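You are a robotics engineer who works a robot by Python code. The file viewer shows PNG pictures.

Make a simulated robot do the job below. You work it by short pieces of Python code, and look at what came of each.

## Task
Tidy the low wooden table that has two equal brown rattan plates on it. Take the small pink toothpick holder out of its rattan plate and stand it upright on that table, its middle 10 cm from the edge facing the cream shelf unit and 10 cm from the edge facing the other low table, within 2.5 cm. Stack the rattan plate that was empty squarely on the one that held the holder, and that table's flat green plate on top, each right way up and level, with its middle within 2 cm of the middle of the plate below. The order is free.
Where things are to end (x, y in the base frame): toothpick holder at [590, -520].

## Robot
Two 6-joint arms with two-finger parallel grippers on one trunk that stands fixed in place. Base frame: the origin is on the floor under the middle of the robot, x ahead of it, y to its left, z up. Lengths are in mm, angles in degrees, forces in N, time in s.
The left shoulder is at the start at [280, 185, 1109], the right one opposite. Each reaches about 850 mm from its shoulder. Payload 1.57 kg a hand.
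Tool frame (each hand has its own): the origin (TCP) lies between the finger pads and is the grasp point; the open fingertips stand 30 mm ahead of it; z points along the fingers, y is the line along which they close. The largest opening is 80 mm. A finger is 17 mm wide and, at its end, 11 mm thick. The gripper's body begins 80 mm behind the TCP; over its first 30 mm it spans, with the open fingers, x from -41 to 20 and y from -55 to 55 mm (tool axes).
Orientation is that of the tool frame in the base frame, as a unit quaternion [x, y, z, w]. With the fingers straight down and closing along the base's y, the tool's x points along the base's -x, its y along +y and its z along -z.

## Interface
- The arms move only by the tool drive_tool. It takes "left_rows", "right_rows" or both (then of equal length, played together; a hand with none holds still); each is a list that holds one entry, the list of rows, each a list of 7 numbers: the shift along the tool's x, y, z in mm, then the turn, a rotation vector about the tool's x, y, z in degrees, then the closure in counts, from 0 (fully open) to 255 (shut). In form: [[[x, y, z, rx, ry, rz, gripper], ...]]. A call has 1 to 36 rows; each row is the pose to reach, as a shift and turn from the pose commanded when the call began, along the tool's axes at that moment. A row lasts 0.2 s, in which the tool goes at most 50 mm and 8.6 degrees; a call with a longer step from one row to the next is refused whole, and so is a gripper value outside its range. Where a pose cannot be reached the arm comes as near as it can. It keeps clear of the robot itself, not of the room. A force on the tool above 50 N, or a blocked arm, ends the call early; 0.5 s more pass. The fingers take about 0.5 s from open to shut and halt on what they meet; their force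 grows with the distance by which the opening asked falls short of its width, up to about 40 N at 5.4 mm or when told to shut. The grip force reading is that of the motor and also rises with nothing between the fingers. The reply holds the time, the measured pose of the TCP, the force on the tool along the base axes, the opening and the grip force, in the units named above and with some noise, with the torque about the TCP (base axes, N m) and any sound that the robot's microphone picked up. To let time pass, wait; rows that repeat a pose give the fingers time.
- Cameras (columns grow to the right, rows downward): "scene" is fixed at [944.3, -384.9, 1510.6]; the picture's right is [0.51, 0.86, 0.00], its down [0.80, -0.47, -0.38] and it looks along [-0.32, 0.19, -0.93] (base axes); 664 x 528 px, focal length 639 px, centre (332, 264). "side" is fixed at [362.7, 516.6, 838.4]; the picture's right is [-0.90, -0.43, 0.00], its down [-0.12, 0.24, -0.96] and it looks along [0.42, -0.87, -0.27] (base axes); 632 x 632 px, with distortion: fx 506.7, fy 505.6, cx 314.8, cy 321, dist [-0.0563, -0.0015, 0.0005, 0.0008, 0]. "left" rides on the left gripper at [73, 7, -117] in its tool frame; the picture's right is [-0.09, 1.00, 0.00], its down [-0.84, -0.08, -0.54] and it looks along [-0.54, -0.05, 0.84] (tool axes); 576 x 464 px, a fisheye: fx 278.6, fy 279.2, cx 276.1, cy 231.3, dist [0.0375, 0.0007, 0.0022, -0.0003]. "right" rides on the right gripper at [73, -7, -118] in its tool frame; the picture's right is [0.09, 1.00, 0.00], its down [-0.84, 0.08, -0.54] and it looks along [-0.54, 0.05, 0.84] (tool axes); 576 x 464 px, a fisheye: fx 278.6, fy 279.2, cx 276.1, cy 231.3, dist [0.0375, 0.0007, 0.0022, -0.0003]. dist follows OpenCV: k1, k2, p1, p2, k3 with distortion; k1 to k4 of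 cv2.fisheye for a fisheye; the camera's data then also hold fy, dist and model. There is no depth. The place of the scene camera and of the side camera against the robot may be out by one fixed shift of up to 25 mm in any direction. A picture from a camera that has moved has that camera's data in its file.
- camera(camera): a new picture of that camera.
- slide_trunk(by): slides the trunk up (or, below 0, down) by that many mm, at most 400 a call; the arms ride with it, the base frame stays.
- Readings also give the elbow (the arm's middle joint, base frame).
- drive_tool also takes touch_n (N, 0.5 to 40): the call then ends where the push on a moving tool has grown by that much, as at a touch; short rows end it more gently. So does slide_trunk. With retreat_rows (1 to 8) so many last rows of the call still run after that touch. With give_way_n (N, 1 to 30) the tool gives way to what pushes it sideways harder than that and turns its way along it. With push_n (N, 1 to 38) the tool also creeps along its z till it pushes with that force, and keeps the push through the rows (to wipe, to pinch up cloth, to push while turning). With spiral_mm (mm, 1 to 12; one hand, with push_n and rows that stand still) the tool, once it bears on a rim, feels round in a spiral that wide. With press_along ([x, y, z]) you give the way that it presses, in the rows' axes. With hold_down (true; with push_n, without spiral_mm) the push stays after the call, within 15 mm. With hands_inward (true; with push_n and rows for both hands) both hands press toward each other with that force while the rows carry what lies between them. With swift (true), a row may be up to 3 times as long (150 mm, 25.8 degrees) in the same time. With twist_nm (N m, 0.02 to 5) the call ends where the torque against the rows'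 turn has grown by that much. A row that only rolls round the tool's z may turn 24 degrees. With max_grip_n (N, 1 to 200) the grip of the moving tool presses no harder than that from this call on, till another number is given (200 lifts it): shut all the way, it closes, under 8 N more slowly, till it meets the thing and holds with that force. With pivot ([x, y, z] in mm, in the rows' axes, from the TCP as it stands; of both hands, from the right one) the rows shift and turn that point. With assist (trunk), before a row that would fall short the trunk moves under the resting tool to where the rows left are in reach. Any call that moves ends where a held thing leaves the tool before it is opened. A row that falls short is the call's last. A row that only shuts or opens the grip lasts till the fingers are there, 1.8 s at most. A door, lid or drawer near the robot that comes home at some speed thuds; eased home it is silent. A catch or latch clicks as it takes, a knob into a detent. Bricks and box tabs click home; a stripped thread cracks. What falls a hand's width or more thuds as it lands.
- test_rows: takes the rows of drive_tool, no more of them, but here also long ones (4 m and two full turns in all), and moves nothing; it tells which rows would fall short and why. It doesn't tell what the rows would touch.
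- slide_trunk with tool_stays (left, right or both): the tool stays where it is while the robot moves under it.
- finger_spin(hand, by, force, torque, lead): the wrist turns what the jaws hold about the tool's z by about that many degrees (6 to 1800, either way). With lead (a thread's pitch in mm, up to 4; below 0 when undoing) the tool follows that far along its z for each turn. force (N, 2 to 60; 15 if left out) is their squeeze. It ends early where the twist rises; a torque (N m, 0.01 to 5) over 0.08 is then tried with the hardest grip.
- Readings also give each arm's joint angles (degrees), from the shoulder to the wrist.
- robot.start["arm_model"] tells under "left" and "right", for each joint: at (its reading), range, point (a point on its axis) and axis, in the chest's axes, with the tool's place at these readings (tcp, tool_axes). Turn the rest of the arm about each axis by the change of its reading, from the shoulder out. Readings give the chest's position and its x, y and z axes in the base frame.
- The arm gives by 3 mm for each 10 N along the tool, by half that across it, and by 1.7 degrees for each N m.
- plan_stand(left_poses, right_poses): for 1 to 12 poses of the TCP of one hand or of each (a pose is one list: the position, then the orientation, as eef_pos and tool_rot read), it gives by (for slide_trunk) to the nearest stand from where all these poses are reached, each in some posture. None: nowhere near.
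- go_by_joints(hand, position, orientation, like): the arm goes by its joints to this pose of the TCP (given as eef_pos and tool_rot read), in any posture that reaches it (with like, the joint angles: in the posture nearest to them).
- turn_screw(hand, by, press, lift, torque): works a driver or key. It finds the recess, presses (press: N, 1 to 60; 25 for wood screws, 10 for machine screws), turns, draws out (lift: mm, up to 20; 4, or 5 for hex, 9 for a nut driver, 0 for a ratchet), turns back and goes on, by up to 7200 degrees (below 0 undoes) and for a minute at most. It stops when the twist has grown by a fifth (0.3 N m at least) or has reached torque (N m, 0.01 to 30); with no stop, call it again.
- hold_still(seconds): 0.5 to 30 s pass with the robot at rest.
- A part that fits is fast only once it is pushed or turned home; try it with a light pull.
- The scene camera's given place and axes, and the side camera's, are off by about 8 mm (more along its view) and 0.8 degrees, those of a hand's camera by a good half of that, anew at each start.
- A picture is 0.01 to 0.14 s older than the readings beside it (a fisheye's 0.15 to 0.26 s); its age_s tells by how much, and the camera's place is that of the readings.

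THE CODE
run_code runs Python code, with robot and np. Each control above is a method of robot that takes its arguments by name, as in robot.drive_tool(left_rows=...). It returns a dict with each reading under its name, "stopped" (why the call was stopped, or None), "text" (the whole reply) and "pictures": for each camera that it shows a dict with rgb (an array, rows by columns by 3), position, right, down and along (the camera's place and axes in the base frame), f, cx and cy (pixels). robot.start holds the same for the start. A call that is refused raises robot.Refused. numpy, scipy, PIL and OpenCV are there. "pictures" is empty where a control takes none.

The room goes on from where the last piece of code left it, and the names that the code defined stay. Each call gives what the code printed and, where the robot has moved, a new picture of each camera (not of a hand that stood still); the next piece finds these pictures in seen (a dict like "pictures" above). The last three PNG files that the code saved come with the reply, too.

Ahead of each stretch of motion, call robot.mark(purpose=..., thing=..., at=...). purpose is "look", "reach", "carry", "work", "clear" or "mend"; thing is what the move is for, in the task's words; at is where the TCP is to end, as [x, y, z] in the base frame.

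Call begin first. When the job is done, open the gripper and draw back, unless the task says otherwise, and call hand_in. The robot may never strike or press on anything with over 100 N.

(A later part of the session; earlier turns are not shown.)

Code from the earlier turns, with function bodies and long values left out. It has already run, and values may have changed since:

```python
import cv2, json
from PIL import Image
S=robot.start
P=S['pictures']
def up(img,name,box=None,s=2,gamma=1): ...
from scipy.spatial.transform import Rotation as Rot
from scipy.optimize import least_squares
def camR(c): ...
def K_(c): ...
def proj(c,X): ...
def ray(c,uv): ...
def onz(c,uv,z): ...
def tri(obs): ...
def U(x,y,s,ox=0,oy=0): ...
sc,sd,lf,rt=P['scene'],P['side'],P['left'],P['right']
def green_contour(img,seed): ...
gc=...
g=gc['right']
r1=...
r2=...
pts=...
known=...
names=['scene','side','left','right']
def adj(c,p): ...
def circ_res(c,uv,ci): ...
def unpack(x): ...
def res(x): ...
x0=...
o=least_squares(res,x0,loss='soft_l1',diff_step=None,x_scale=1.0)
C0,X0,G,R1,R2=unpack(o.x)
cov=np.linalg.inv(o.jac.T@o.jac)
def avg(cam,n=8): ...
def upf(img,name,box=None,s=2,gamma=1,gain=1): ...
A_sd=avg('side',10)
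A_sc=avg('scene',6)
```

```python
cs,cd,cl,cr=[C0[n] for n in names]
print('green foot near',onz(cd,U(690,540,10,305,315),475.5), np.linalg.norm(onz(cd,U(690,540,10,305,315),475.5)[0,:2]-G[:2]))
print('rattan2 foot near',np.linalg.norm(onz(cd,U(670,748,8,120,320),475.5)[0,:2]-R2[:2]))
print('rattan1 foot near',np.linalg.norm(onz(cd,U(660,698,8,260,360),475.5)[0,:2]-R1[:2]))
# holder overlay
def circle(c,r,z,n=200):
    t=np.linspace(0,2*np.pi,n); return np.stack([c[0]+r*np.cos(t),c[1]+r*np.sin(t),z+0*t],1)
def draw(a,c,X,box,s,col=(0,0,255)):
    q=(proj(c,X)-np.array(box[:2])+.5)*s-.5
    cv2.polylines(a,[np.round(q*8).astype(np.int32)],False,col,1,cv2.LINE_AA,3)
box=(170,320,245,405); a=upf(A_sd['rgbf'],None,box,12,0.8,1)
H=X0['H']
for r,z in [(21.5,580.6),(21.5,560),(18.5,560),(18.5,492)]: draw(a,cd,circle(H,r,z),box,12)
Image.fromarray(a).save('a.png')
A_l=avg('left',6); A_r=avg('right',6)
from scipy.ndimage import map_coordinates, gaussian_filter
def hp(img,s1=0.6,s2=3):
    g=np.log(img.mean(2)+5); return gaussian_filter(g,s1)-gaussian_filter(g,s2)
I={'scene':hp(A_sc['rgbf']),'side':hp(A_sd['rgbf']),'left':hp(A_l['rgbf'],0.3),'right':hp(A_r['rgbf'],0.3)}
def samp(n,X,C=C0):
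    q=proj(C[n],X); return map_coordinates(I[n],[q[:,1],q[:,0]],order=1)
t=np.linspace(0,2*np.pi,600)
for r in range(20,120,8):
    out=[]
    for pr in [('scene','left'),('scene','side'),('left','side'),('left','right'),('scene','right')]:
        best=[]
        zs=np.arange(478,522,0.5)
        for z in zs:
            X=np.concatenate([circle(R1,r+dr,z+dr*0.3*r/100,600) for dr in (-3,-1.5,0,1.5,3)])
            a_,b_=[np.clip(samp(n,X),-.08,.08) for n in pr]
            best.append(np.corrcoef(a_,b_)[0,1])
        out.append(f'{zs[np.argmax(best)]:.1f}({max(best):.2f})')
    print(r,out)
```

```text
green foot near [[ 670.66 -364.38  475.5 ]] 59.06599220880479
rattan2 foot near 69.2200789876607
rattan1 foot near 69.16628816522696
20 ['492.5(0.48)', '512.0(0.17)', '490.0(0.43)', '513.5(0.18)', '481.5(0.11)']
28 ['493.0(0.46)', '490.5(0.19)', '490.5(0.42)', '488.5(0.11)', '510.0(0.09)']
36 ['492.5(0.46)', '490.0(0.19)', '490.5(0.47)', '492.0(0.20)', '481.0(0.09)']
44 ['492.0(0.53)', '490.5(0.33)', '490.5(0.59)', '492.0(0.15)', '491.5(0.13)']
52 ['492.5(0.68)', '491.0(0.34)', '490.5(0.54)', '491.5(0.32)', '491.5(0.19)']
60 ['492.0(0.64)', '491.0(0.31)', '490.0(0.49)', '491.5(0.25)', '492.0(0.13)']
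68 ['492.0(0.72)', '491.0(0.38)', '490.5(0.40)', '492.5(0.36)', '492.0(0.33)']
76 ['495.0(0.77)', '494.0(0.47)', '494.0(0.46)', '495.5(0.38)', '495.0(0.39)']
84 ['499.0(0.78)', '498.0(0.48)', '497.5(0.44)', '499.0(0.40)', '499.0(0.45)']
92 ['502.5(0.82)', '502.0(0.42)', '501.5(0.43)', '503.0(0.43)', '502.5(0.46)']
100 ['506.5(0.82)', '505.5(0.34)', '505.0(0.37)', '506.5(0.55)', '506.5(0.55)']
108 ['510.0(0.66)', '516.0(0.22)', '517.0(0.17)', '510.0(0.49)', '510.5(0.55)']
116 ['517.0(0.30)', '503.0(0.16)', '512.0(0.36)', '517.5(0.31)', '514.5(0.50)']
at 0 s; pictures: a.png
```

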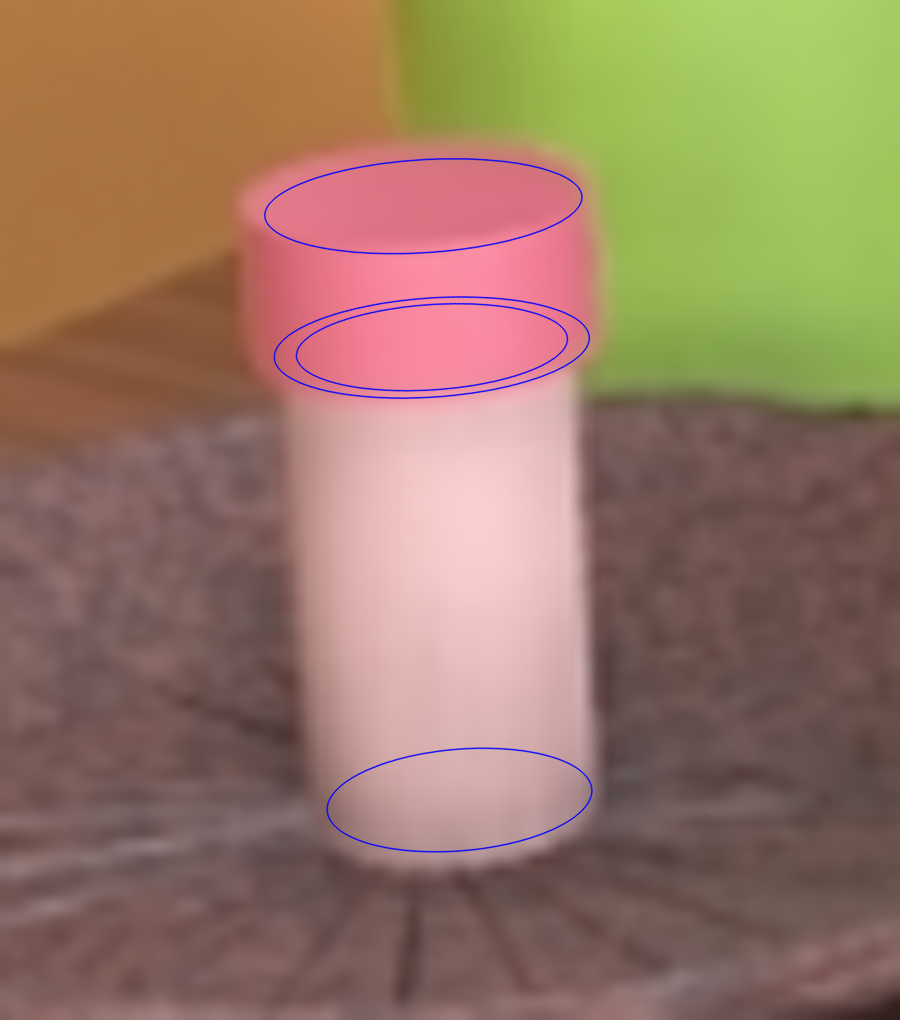

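```python
print('tissue top',tri([(cs,U(759,977,2)),(cd,U(572,187,3,40,240))]))
print('jar lid',tri([(cl,U(182,940,3,0,40)),(cd,U(726,95,3,40,240))]))
AM=S['arm_model']
def fk(h,q,chest):
    m=AM[h]; R=np.eye(3); t=np.zeros(3); ptsj=[]
    for i in range(7):
        a=np.array(m['axis'][i]); p=np.array(m['point'][i]); ptsj.append(R@p+t+chest)
        if np.linalg.norm(a)<.5: continue
        Ri=Rot.from_rotvec(a/np.linalg.norm(a)*np.radians(q[i]-m['at'][i])).as_matrix()
        t=t+R@(p-Ri@p); R=R@Ri
    return R@np.array(m['tcp'])+t+chest, Rot.from_matrix(R@np.array(m['tool_axes']).T), ptsj
def ik(h,p,R,q0,chest):
    idx=[0,1,3,4,5,6]
    def f(x):
        q=np.zeros(7); q[idx]=x; a,b,_=fk(h,q,chest)
        return np.r_[a-p,(b*R.inv()).as_rotvec()*300,(x-np.array(q0)[idx])*0.02]
    o=least_squares(f,np.array(q0)[idx]); q=np.zeros(7); q[idx]=o.x
    return q,np.linalg.norm(o.fun[:6])
def ori(az,pitch,roll):
    # az: heading of the fingers, pitch: degrees below level, roll 0: camera under the hand, jaws level
    return Rot.from_euler('z',az,degrees=True)*Rot.from_euler('y',90+pitch,degrees=True)*Rot.from_euler('z',roll,degrees=True)
print(ori(0,90,0).as_quat(), ori(0,25,-90).as_matrix())
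def dirv(az): return np.array([np.cos(np.radians(az)),np.sin(np.radians(az)),0])
poses={'right':[([884,-121,528],ori(6,45,0)),([592,-518,513],ori(-40,45,0)),(np.r_[G[:2],505]-112*dirv(-20),ori(-20,25,-90)),(np.r_[R2[:2],545]-112*dirv(0),ori(0,25,-90))],
 'left':[(np.r_[R1[:2],515]-126*dirv(-50),ori(-50,25,-90)),(np.r_[R2[:2],535]-126*dirv(-50),ori(-50,25,-90))]}
for dz in (-100,-150):
    ch=np.array([279.4,0.4,1109+dz])
    for h in poses:
        q=np.array(S[h+'_joint angles']); q[5]=-50
        for p,R in poses[h]:
            q,e=ik(h,np.array(p,float),R,q,ch); print(dz,h,np.round(q),round(e,1),fk(h,q,ch)[2][3],fk(h,q,ch)[2][5])
print(robot.plan_stand(left_poses=[list(map(float,np.r_[p,R.as_quat()])) for p,R in poses['left']],right_poses=[list(map(float,np.r_[p,R.as_quat()])) for p,R in poses['right']]))
```

```text
tissue top (array([ 961.2 , -308.05,  589.94]), [array([0.1, 0. ]), array([0., 0.])])
jar lid (array([ 936.16, -479.83,  626.06]), [array([0.2, 0.6]), array([0.5, 0.4])])
[0. 1. 0. 0.] [[-0.   -0.42  0.91]
 [-1.    0.   -0.  ]
 [-0.   -0.91 -0.42]]
-100 right [ -6.  94.   0.  69.   0. -27.   0.] 0.0 [ 603.33 -150.45  953.62] [ 725.74 -137.52  687.11]
-100 right [ 50.  92.   0. 101.  -9. -57.  -3.] 0.0 [ 487.76 -437.03  964.36] [ 470.21 -415.65  672.1 ]
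-100 right [  47.  110.    0.  103.  -24.  -94. -104.] 0.0 [ 483.96 -400.85  865.79] [ 398.19 -310.12  600.1 ]
-100 right [-12.  97.   0.  95.  12. -77. -87.] 0.0 [ 593.25 -115.21  932.48] [ 567.65 -120.8   640.08]
-100 left [ -25.  110.    0.  107.  -23. -100.   75.] 0.0 [546.95  58.68 862.5 ] [411.51 122.87 610.15]
-100 left [ -8. 101.   0.  70. -45. -59.  97.] 0.0 [592.46 142.63 912.62] [671.49 131.88 630.15]
-150 right [ -6.  84.   0.  79.   0. -28.   0.] 0.0 [ 607.98 -149.96  955.72] [ 725.75 -137.52  687.1 ]
-150 right [ 50.  83.   0. 110.  -9. -58.  -3.] 0.0 [ 489.68 -439.35  964.06] [ 470.21 -415.65  672.1 ]
-150 right [  47.  102.    0.  114.  -24.  -98. -105.] 0.0 [ 495.39 -412.93  857.33] [ 398.19 -310.12  600.11]
-150 right [-12.  89.   0. 105.  12. -78. -87.] 0.0 [ 600.92 -113.51  931.67] [ 567.65 -120.8   640.08]
-150 left [ -25.  103.    0.  119.  -23. -103.   74.] 0.0 [561.82  51.64 851.98] [411.52 122.87 610.15]
-150 left [ -8.  91.   0.  82. -45. -60.  95.] 0.0 [603.87 141.08 915.62] [671.49 131.88 630.15]
{'stopped': None, 'text': 'by: -200.0', 'by': -200.0, 'pictures': {}}
at 0 s; pictures: scene, side
```

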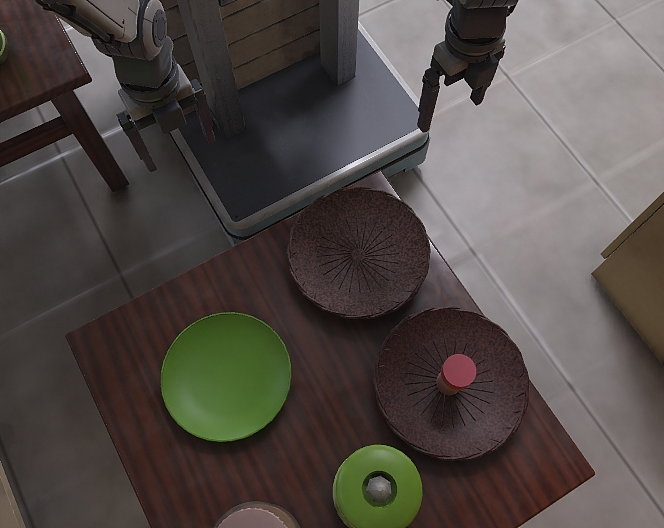

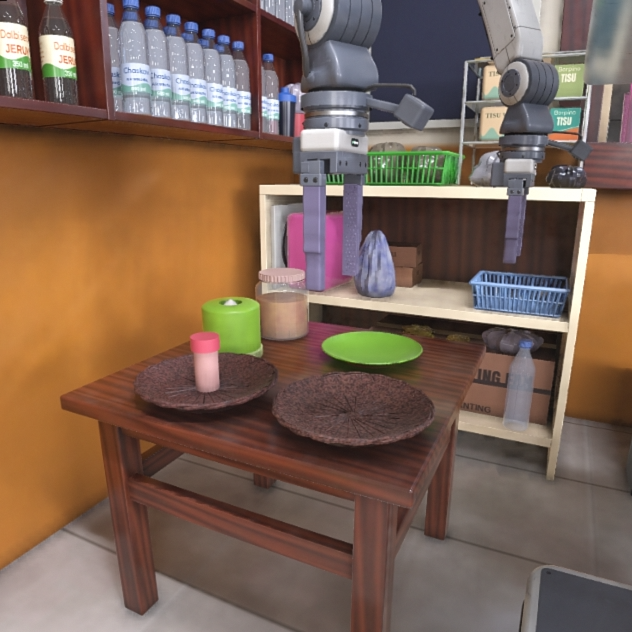

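```python
from scipy.spatial.transform import Slerp
from scipy.ndimage import gaussian_filter1d
def cnt(gap): return float(np.clip(255*(1-gap/80),0,255))
cmd={h:[np.array(S[h+'_eef_pos'],float),Rot.from_quat(S[h+'_tool_rot']),80.] for h in ('left','right')}
last=S
def meas(r,h): return np.array(r[h+'_eef_pos'],float),Rot.from_quat(r[h+'_tool_rot'])
def path(h,wps,v=42,w=7.5,blend=0.8,n=None,start=None):
    W=[start or cmd[h]]+[[np.array(a[0],float),a[1],a[2]] for a in wps]
    L=[max(np.linalg.norm(b[0]-a[0])/v,np.degrees((b[1]*a[1].inv()).magnitude())/w,1e-3) for a,b in zip(W[:-1],W[1:])]
    T=np.r_[0,np.cumsum(L)]; N=1001; tt=np.linspace(0,T[-1],N)
    pos=np.stack([np.interp(tt,T,[a[0][i] for a in W]) for i in range(3)],1)
    q=Slerp(T,Rot.concatenate([a[1] for a in W]))(tt).as_quat()
    for i in range(1,N):
        if q[i]@q[i-1]<0: q[i]*=-1
    D=np.c_[pos,q,np.interp(tt,T,[a[2] for a in W])]
    if len(W)>2 and blend>0:
        E=np.r_[2*D[0]-D[:0:-1],D,2*D[-1]-D[-2::-1]]
        D=gaussian_filter1d(E,min(blend/T[-1]*N,200),axis=0)[N-1:2*N-1]
    if n is None: n=int(np.ceil(T[-1]+min(2.5,T[-1])))
    u=np.linspace(0,n,2001); ra=min(max(2.5,n-T[-1]),n/2)
    vel=np.minimum(1,np.minimum(u,n-u)/ra); s=np.cumsum(vel); s/=s[-1]
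    out=[]
    for k in range(1,n+1):
        d=D[int(round(np.interp(k,u,s)*(N-1)))]; out.append([d[:3].copy(),Rot.from_quat(d[3:7]),float(d[7])])
    return out
def rows(h,poses):
    p0,R0,_=cmd[h]
    return [[[float(x) for x in np.r_[R0.inv().apply(p-p0),np.degrees((R0.inv()*R).as_rotvec()),round(cnt(g))]] for p,R,g in poses]]
def show(r,hs):
    print('stopped:',r['stopped'],'t',r['t'], {k:r[k] for k in r if 'sound' in k})
    for h in hs: print(h,*[(k,r[h+'_'+k]) for k in ('eef_pos','force','moment','finger_gap','grip_force','joint angles')], 'cmd',cmd[h][0],'dR',np.degrees((meas(r,h)[1]*cmd[h][1].inv()).as_rotvec()))
def test(**ps): print(robot.test_rows(**{h+'_rows':rows(h,p) for h,p in ps.items()})['text'])
def drive(left=None,right=None,**kw):
    global last
    ps={h:p for h,p in (('left',left),('right',right)) if p}
    r=robot.drive_tool(**{h+'_rows':rows(h,p) for h,p in ps.items()},**kw); last=r
    for h,p in ps.items():
        if r['stopped']: cmd[h]=[*meas(r,h),p[-1][2]]
        else: cmd[h]=list(p[-1])
    show(r,ps); return r
def fl(a): return [float(round(x,1)) for x in a]
Hg=np.array([884,-121,528.]); Rh=ori(6,45,0)
pre=Hg-95*Rh.apply([0,0,1])
robot.mark(purpose='reach',thing='pink toothpick holder',at=fl(Hg))
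r=robot.slide_trunk(by=-130); print(r['text'])
for h in cmd: cmd[h][0]=cmd[h][0]+[0,0,-130]
pp=path('right',[(pre+[-70,-12,35],ori(6,48,0),80),(pre,Rh,80)])
print(len(pp)); test(right=pp)
```

```text
t: 2.3
left_eef_pos: [581.8, 39.3, 631.6]
left_tool_rot: [0.0, 1.0, 0.0, 0.0]
left_force: [0.2, -0.6, -0.6]
left_moment: [0.0, 0.0, 0.01]
left_finger_gap: 79.9
left_grip_force: 0.1
left_joint angles: [-25.9, 53.5, 0.0, 123.4, -0.4, 3.1, 26.3]
left_elbow: [539.0, 61.8, 1145.2]
right_eef_pos: [436.7, -320.1, 617.2]
right_tool_rot: [0.0, 1.0, -0.001, 0.0]
right_force: [-0.6, 0.5, 0.3]
right_moment: [-0.02, 0.03, 0.03]
right_finger_gap: 79.6
right_grip_force: 0.0
right_joint angles: [40.9, 58.3, 0.0, 146.7, 0.0, -25.0, -40.9]
right_elbow: [507.5, -378.8, 1123.5]
trunk travel left (down, up): [-574.0, 416.0]
chest position: [280.2, -0.3, 978.7]
chest axes: [[1.0, 0.0, -0.0001], [0.0, 1.0, 0.0001], [0.0001, -0.0001, 1.0]]
13
every row is in reach
at 2 s; pictures: scene, right, left, side
```

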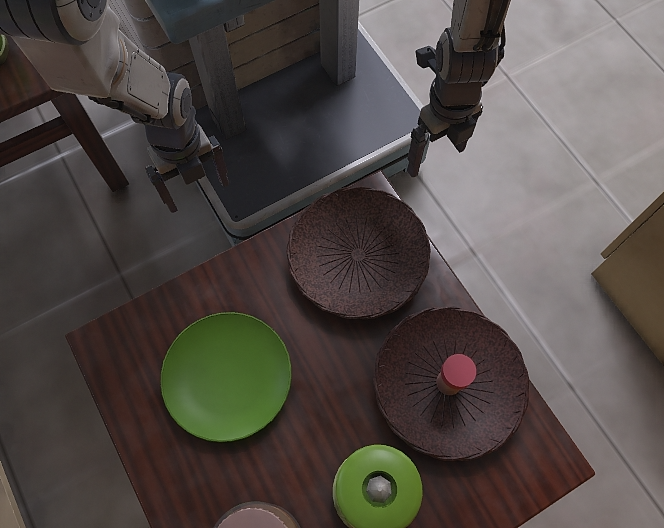

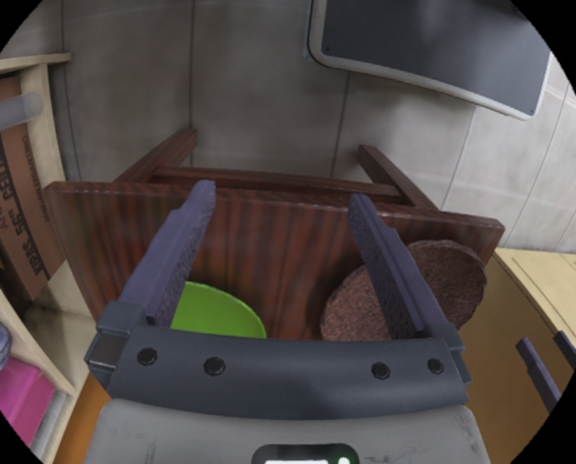

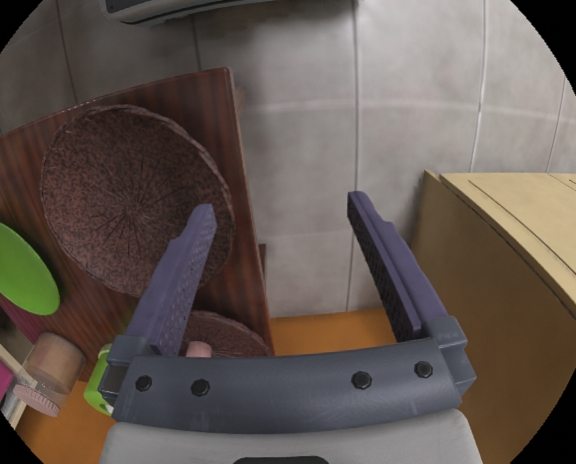

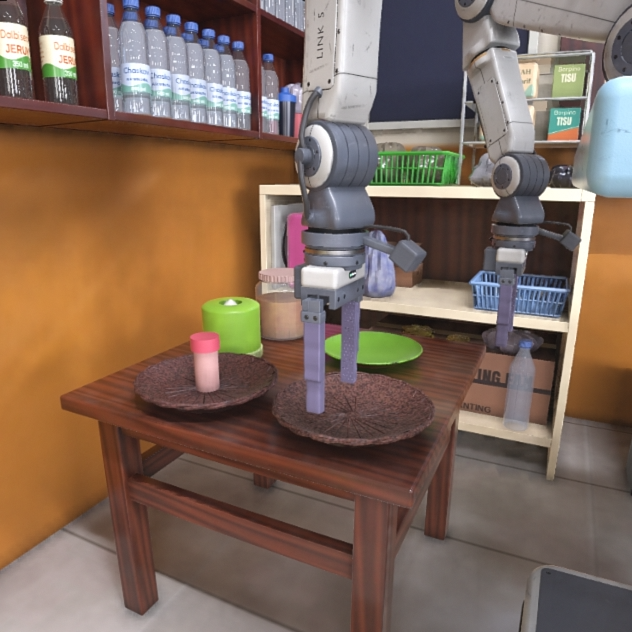

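```python
B_l=avg('left',5); B_r=avg('right',5)
r=drive(right=pp)
# hand-camera corrections kept in the camera's own axes
corr={n:(camR(P[n]).T@(C0[n]['position']-P[n]['position']), camR(P[n]).T@camR(C0[n])) for n in names}
def fix(n,c):
    d=dict(c); R=camR(c); d['position']=c['position']+R@corr[n][0]; d['right'],d['down'],d['along']=(R@corr[n][1]).T; return d
C_r=avg('right',5); c=fix('right',C_r)
box=(0,0,576,464); a=upf(c['rgbf'],None,box,2.5,0.7,1)
for rr,z in [(24,581.5),(24,560),(20,560),(20,490.5)]: draw(a,c,circle(Hg,rr,z),box,2.5)
draw(a,c,circle(R2,R2[3],R2[2]),box,2.5);draw(a,c,circle(R1,R1[3],R1[2]),box,2.5)
Image.fromarray(a).save('a.png')
```

```text
stopped: None t 5.3 {}
right ('eef_pos', [818.1, -126.6, 595.4]) ('force', [-0.2, -0.2, 0.8]) ('moment', [0.0, 0.0, -0.01]) ('finger_gap', 79.6) ('grip_force', 0.0) ('joint angles', [-6.3, 72.7, 0.0, 102.8, 0.4, -40.4, -0.2]) cmd [ 817.19 -128.02  595.18] dR [-0.03  0.03  0.07]
at 5 s; pictures: scene, right, side, a.png
```

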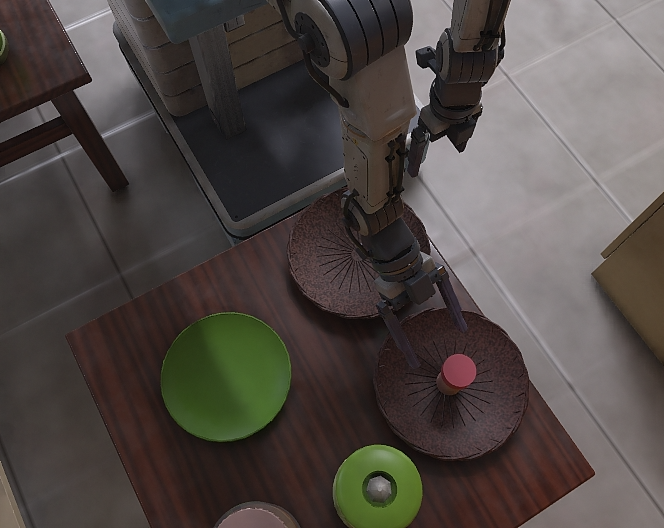

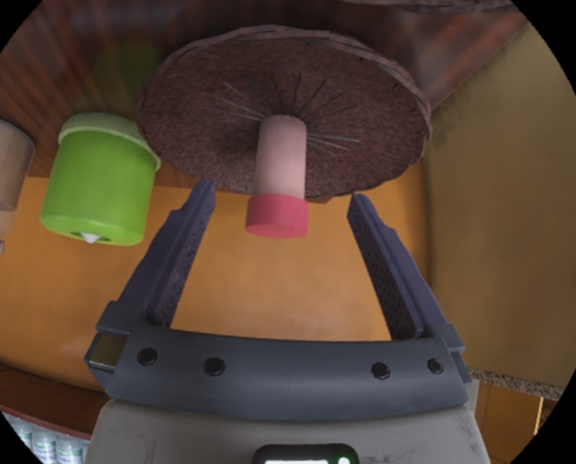

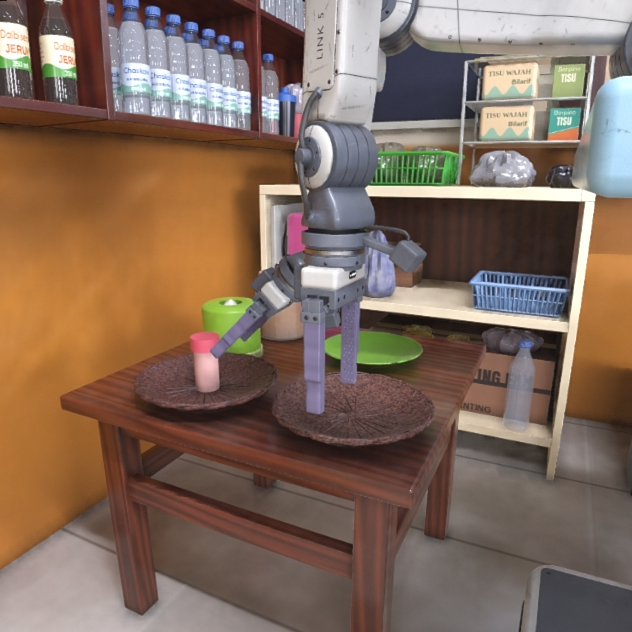

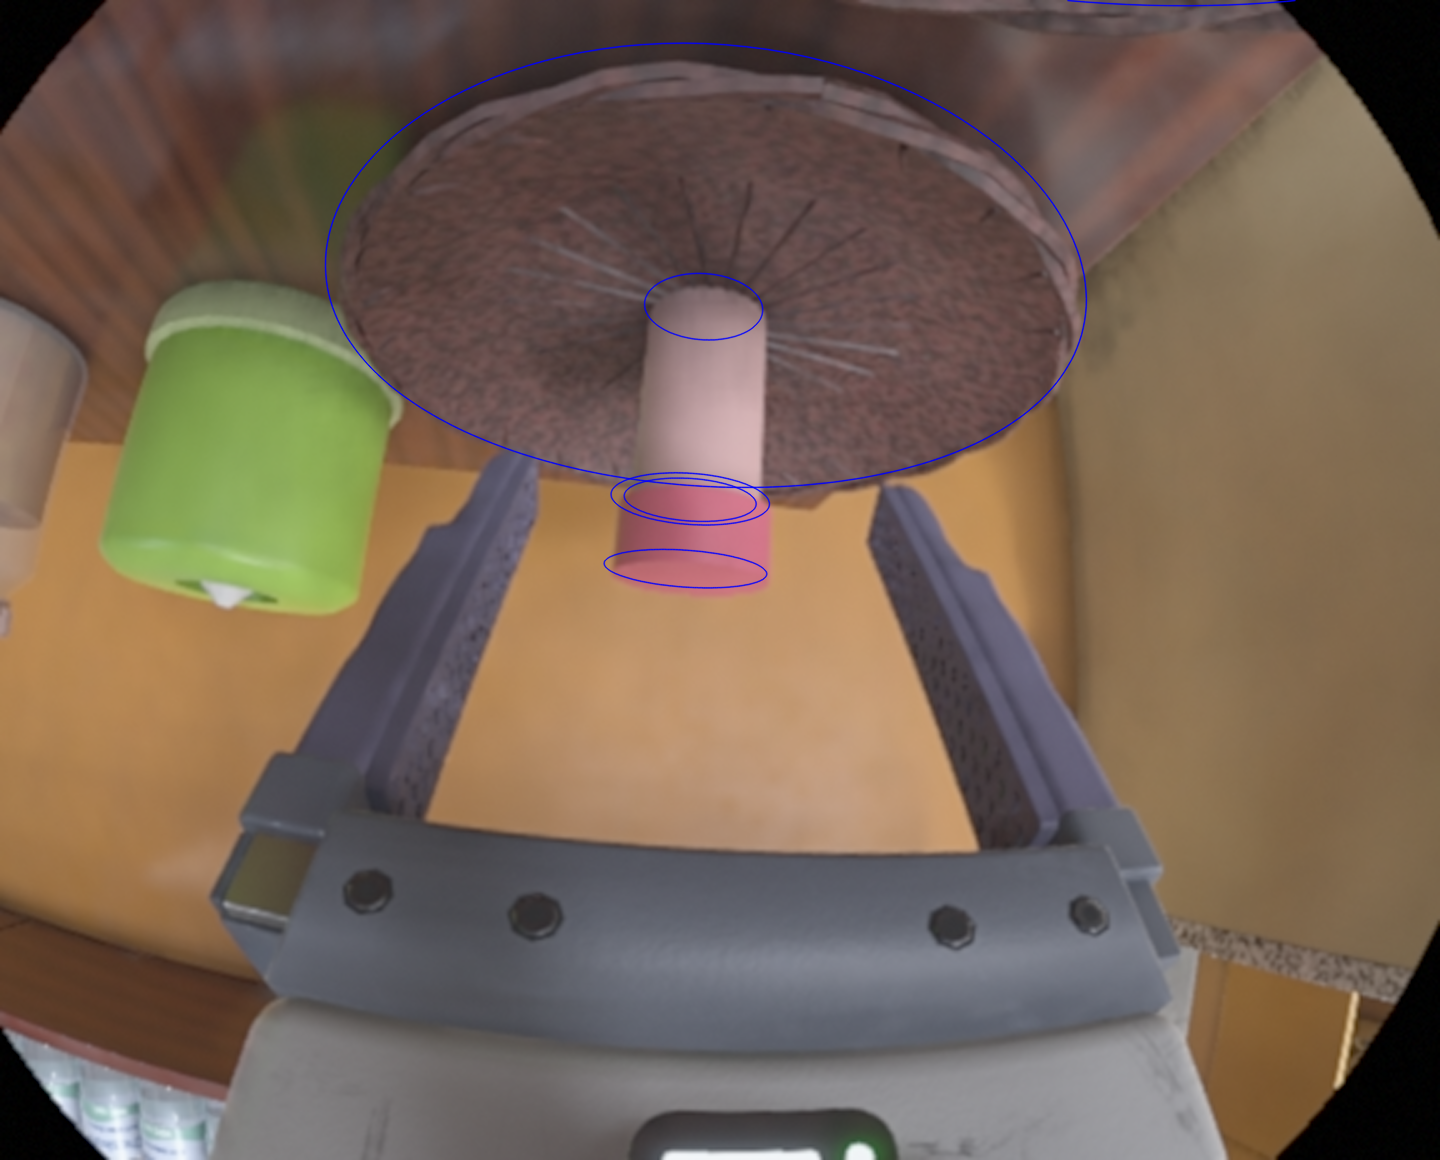

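```python
C_sc=avg('scene',6); C_sd=avg('side',6)
rC=robot.camera(camera='side'); print(rC['text'])
pR,RR=meas(last,'right')
def finger_lines(p,R,gap):
    L=[]
    for s in (-1,1):
        y0=s*gap/2; y1=s*(gap/2+11)
        L.append(p+R.apply([[-8.5,y0,30],[8.5,y0,30],[8.5,y1,30],[-8.5,y1,30],[-8.5,y0,30]]))
        for x in (-8.5,8.5):
            for y in (y0,y1): L.append(p+R.apply([[x,y,z] for z in np.linspace(30,-30,6)]))
    return L
box=(360,260,490,400); a=upf(C_sc['rgbf'],None,box,8,0.6,1.5)
for L in finger_lines(pR,RR,79.6): draw(a,cs,L,box,8,(0,255,255))
Image.fromarray(a).save('a.png')
box=(190,270,370,430); a=upf(C_sd['rgbf'],None,box,8,0.8,1)
for L in finger_lines(pR,RR,79.6)+finger_lines(*meas(last,'left'),79.9): draw(a,cd,L,box,8,(0,255,255))
Image.fromarray(a).save('b.png')
box=(160,160,420,290); a=upf(C_r['rgbf'],None,box,6,0.7,1.2)
for L in finger_lines(pR,RR,79.6): draw(a,fix('right',C_r),L,box,6,(0,255,255))
b=upf(B_l['rgbf'],None,box,6,0.7,1.2)
for L in finger_lines(*meas(last,'left'),79.9): draw(b,fix('left',B_l),L,box,6,(0,255,255))
Image.fromarray(np.r_[a,b]).save('c.png')
```

```text
taken
at 5 s; pictures: a.png, b.png, c.png
```

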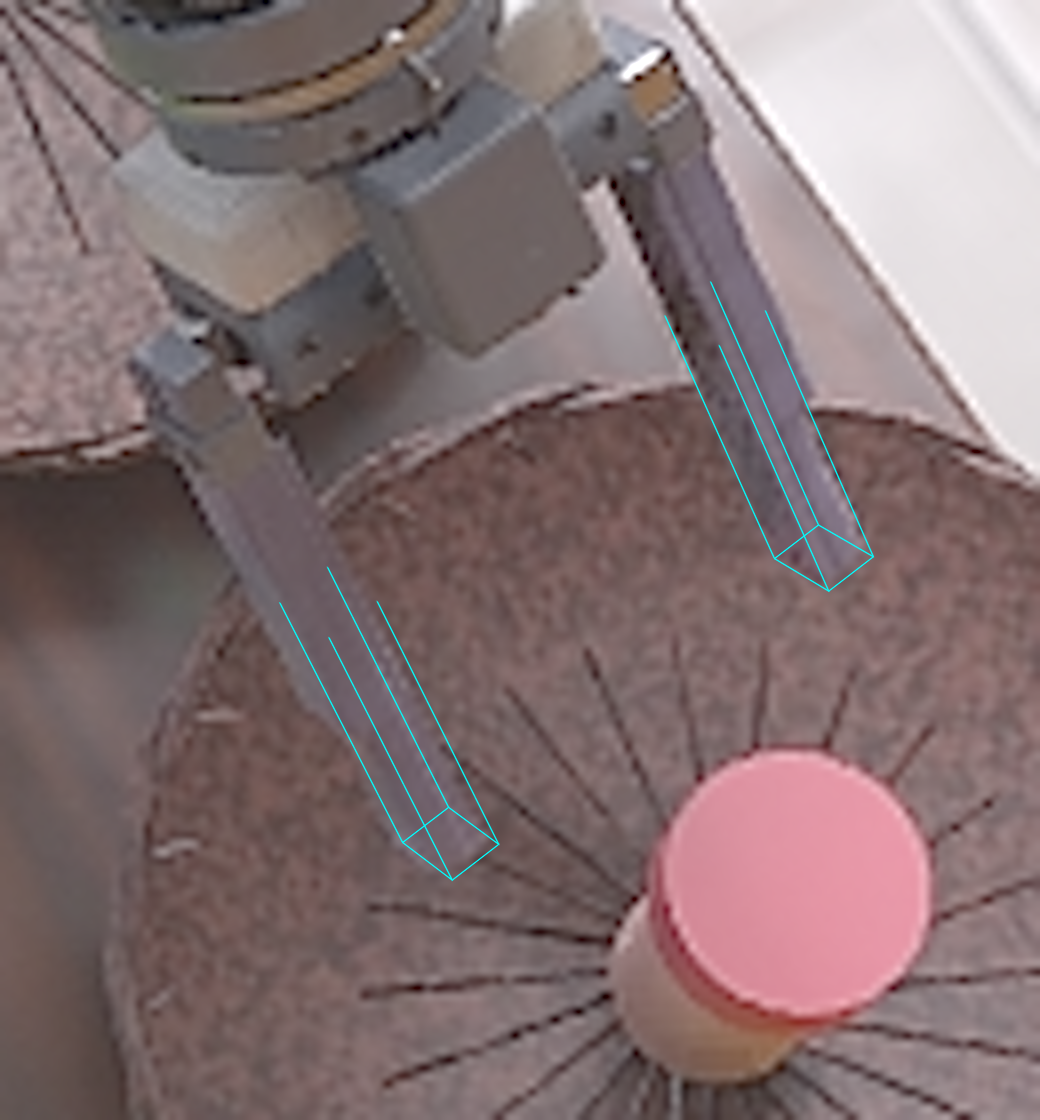

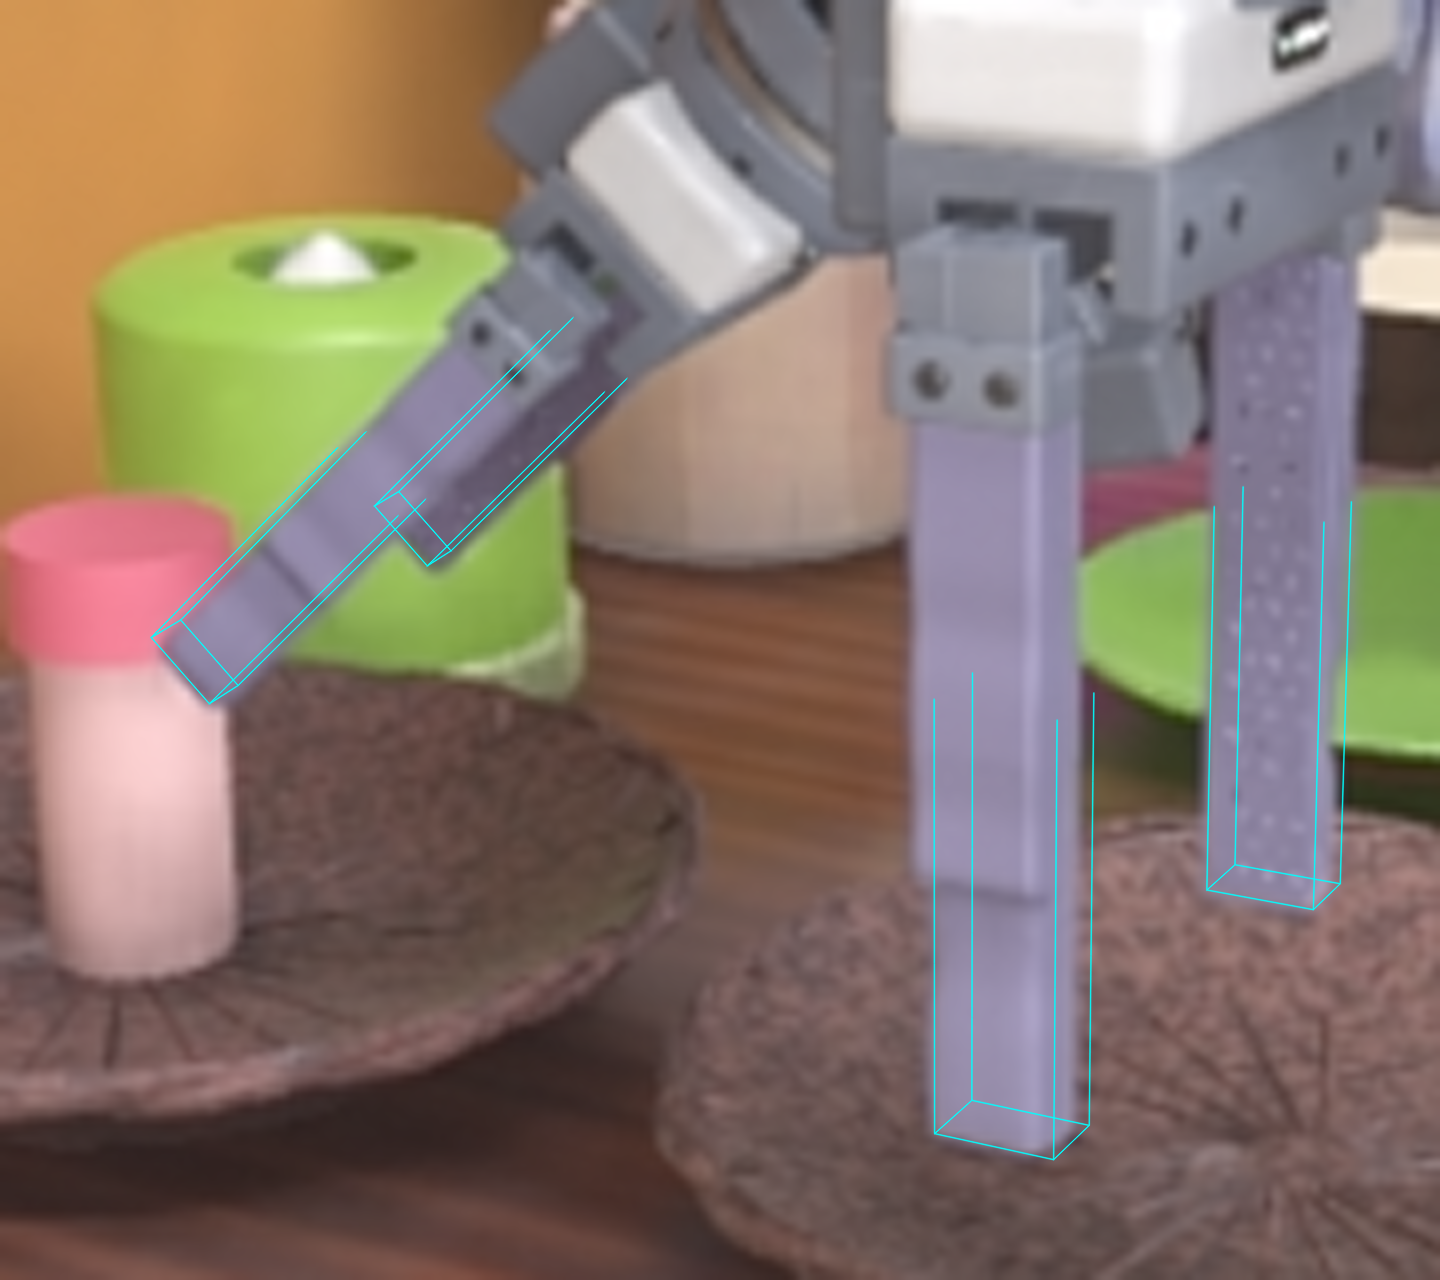

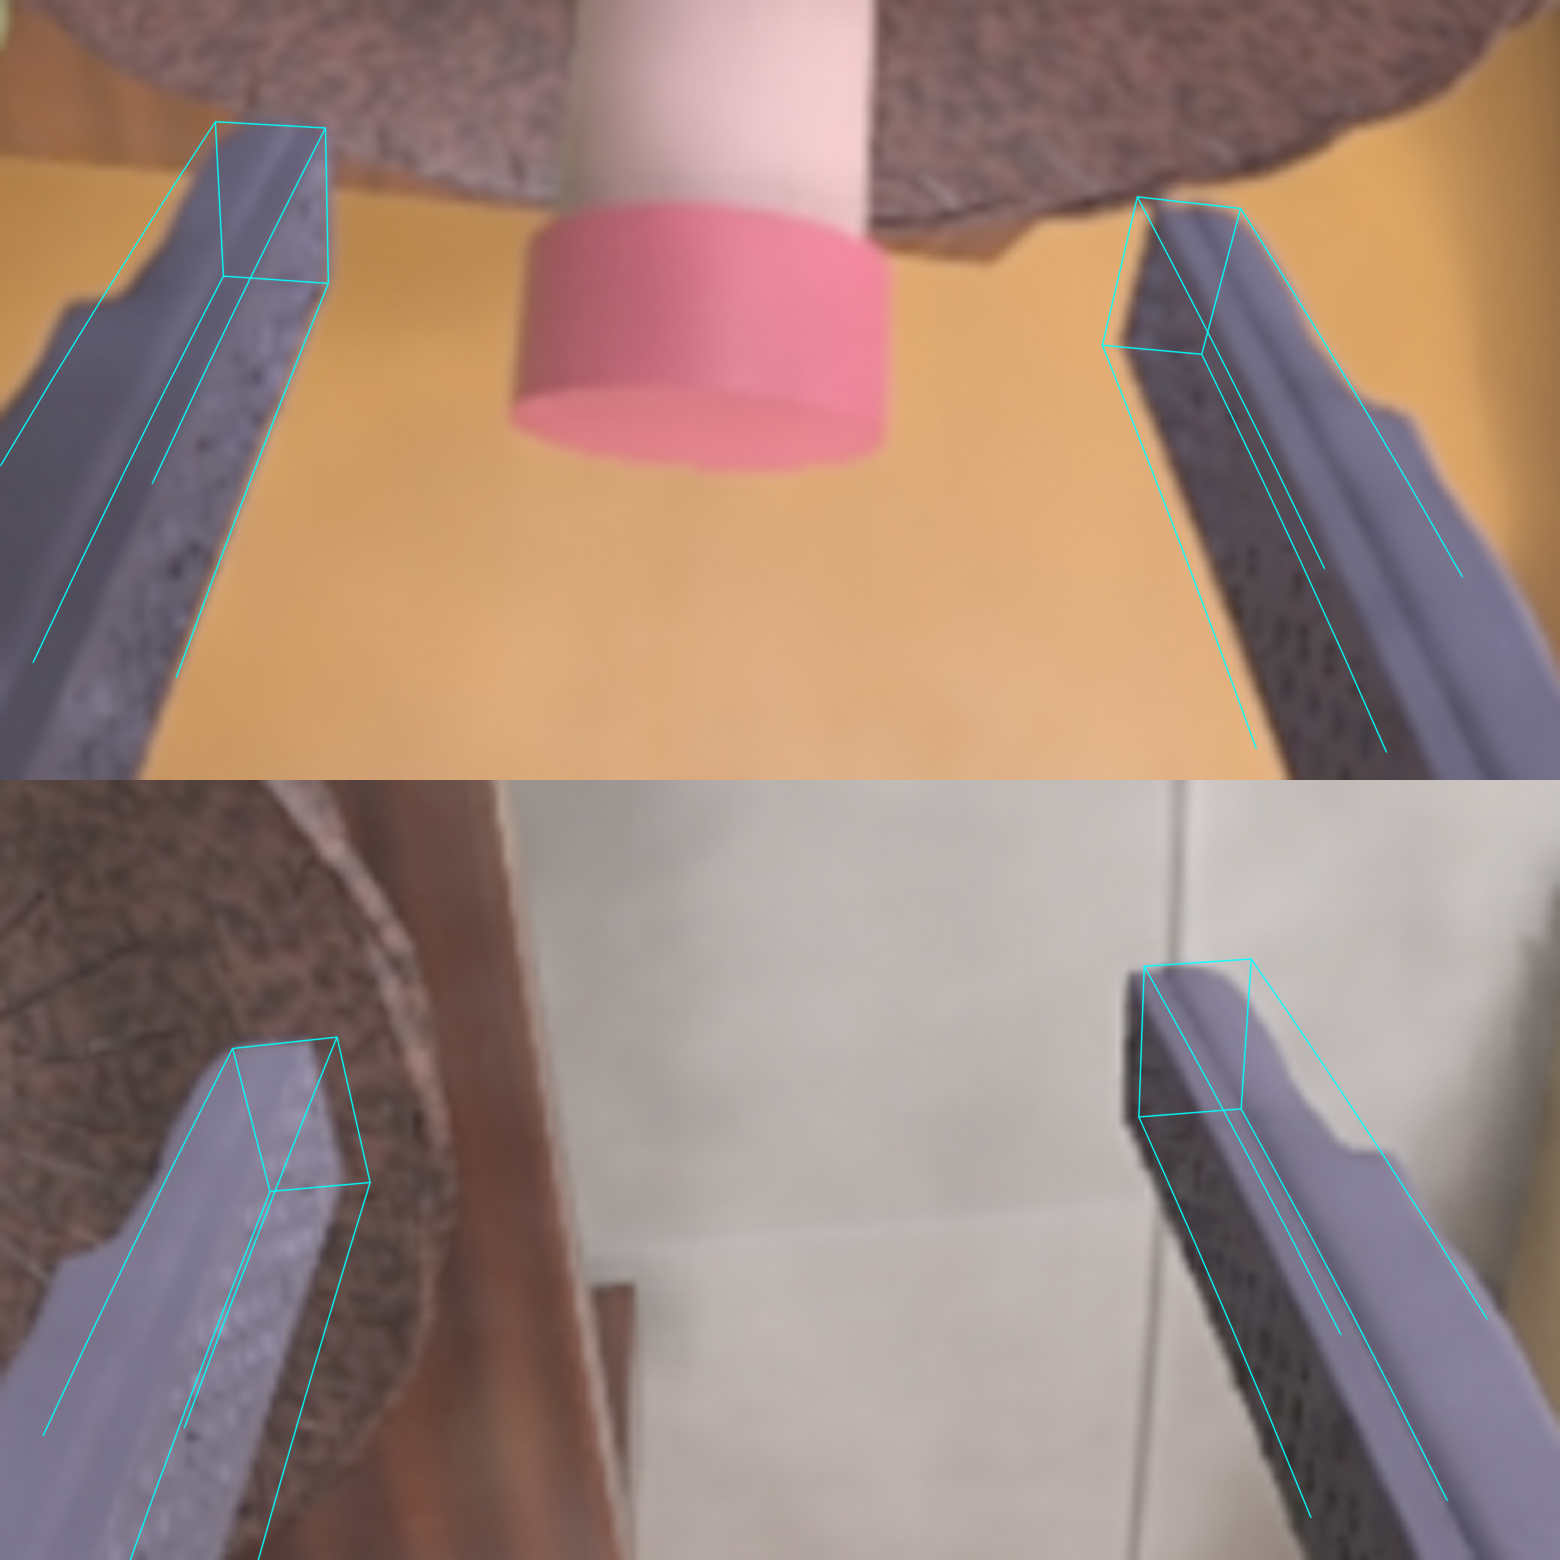

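```python
for i in range(4):
    for h in ('left','right'):
        q=robot.camera(camera=h); c=q['pictures'][h]; p,R=meas(last,h)
        print(h,c['position'],R.inv().apply(c['position']-p),cmd[h][1].inv().apply(c['position']-cmd[h][0]),list(q.keys()))
for h in ('left','right'):
    p,R=meas(S,h); print(h,R.inv().apply(P[h]['position']-p))
    if h in last['pictures']:
        p,R=meas(last,h); print(' last',R.inv().apply(last['pictures'][h]['position']-p))
print(last['text'])
upf(B_l['rgbf'],'a.png',(0,40,320,380),4,0.7,1.2); upf(B_r['rgbf'],'b.png',(20,150,530,360),3,0.7,1.2);
```

```text
left [508.4  44.7 749.8] [  73.4    5.4 -118.6] [  75.1    7.2 -119.5] ['stopped', 'text', 'taken', 'pictures']
right [ 685.5 -147.4  627.4] [  72.24   -6.69 -117.37] [  71.26   -5.51 -116.83] ['stopped', 'text', 'taken', 'pictures']
left [508.4  44.7 749.8] [  73.4    5.4 -118.6] [  75.1    7.2 -119.5] ['stopped', 'text', 'taken', 'pictures']
right [ 685.5 -147.4  627.4] [  72.24   -6.69 -117.37] [  71.26   -5.51 -116.83] ['stopped', 'text', 'taken', 'pictures']
left [508.4  44.7 749.8] [  73.4    5.4 -118.6] [  75.1    7.2 -119.5] ['stopped', 'text', 'taken', 'pictures']
right [ 685.5 -147.4  627.4] [  72.24   -6.69 -117.37] [  71.26   -5.51 -116.83] ['stopped', 'text', 'taken', 'pictures']
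left [508.4  44.7 749.8] [  73.4    5.4 -118.6] [  75.1    7.2 -119.5] ['stopped', 'text', 'taken', 'pictures']
right [ 685.5 -147.4  627.4] [  72.24   -6.69 -117.37] [  71.26   -5.51 -116.83] ['stopped', 'text', 'taken', 'pictures']
left [  73.4    7.5 -118.2]
right [  72.4    -8.03 -117.38]
t: 5.3
left_eef_pos: [581.8, 39.3, 631.2]
left_tool_rot: [0.0, 1.0, 0.0, 0.0]
left_force: [-0.2, -0.5, 0.2]
left_moment: [0.02, -0.03, 0.01]
left_finger_gap: 79.9
left_grip_force: 0.1
left_joint angles: [-26.0, 53.6, 0.0, 123.3, -0.5, 3.0, 26.4]
left_elbow: [539.0, 61.8, 1145.2]
right_eef_pos: [818.1, -126.6, 595.4]
right_tool_rot: [-0.049, 0.923, 0.02, 0.382]
right_force: [-0.2, -0.2, 0.8]
right_moment: [0.0, 0.0, -0.01]
right_finger_gap: 79.6
right_grip_force: 0.0
right_joint angles: [-6.3, 72.7, 0.0, 102.8, 0.4, -40.4, -0.2]
right_elbow: [603.0, -149.8, 1046.2]
right joints allow a turn about the tool's z of: [170.0, -170.0]
trunk travel left (down, up): [-574.0, 416.0]
chest position: [280.2, -0.2, 978.7]
chest axes: [[1.0, 0.0, -0.0001], [0.0, 1.0, 0.0], [0.0001, 0.0, 1.0]]
at 5 s; pictures: a.png, b.png
```

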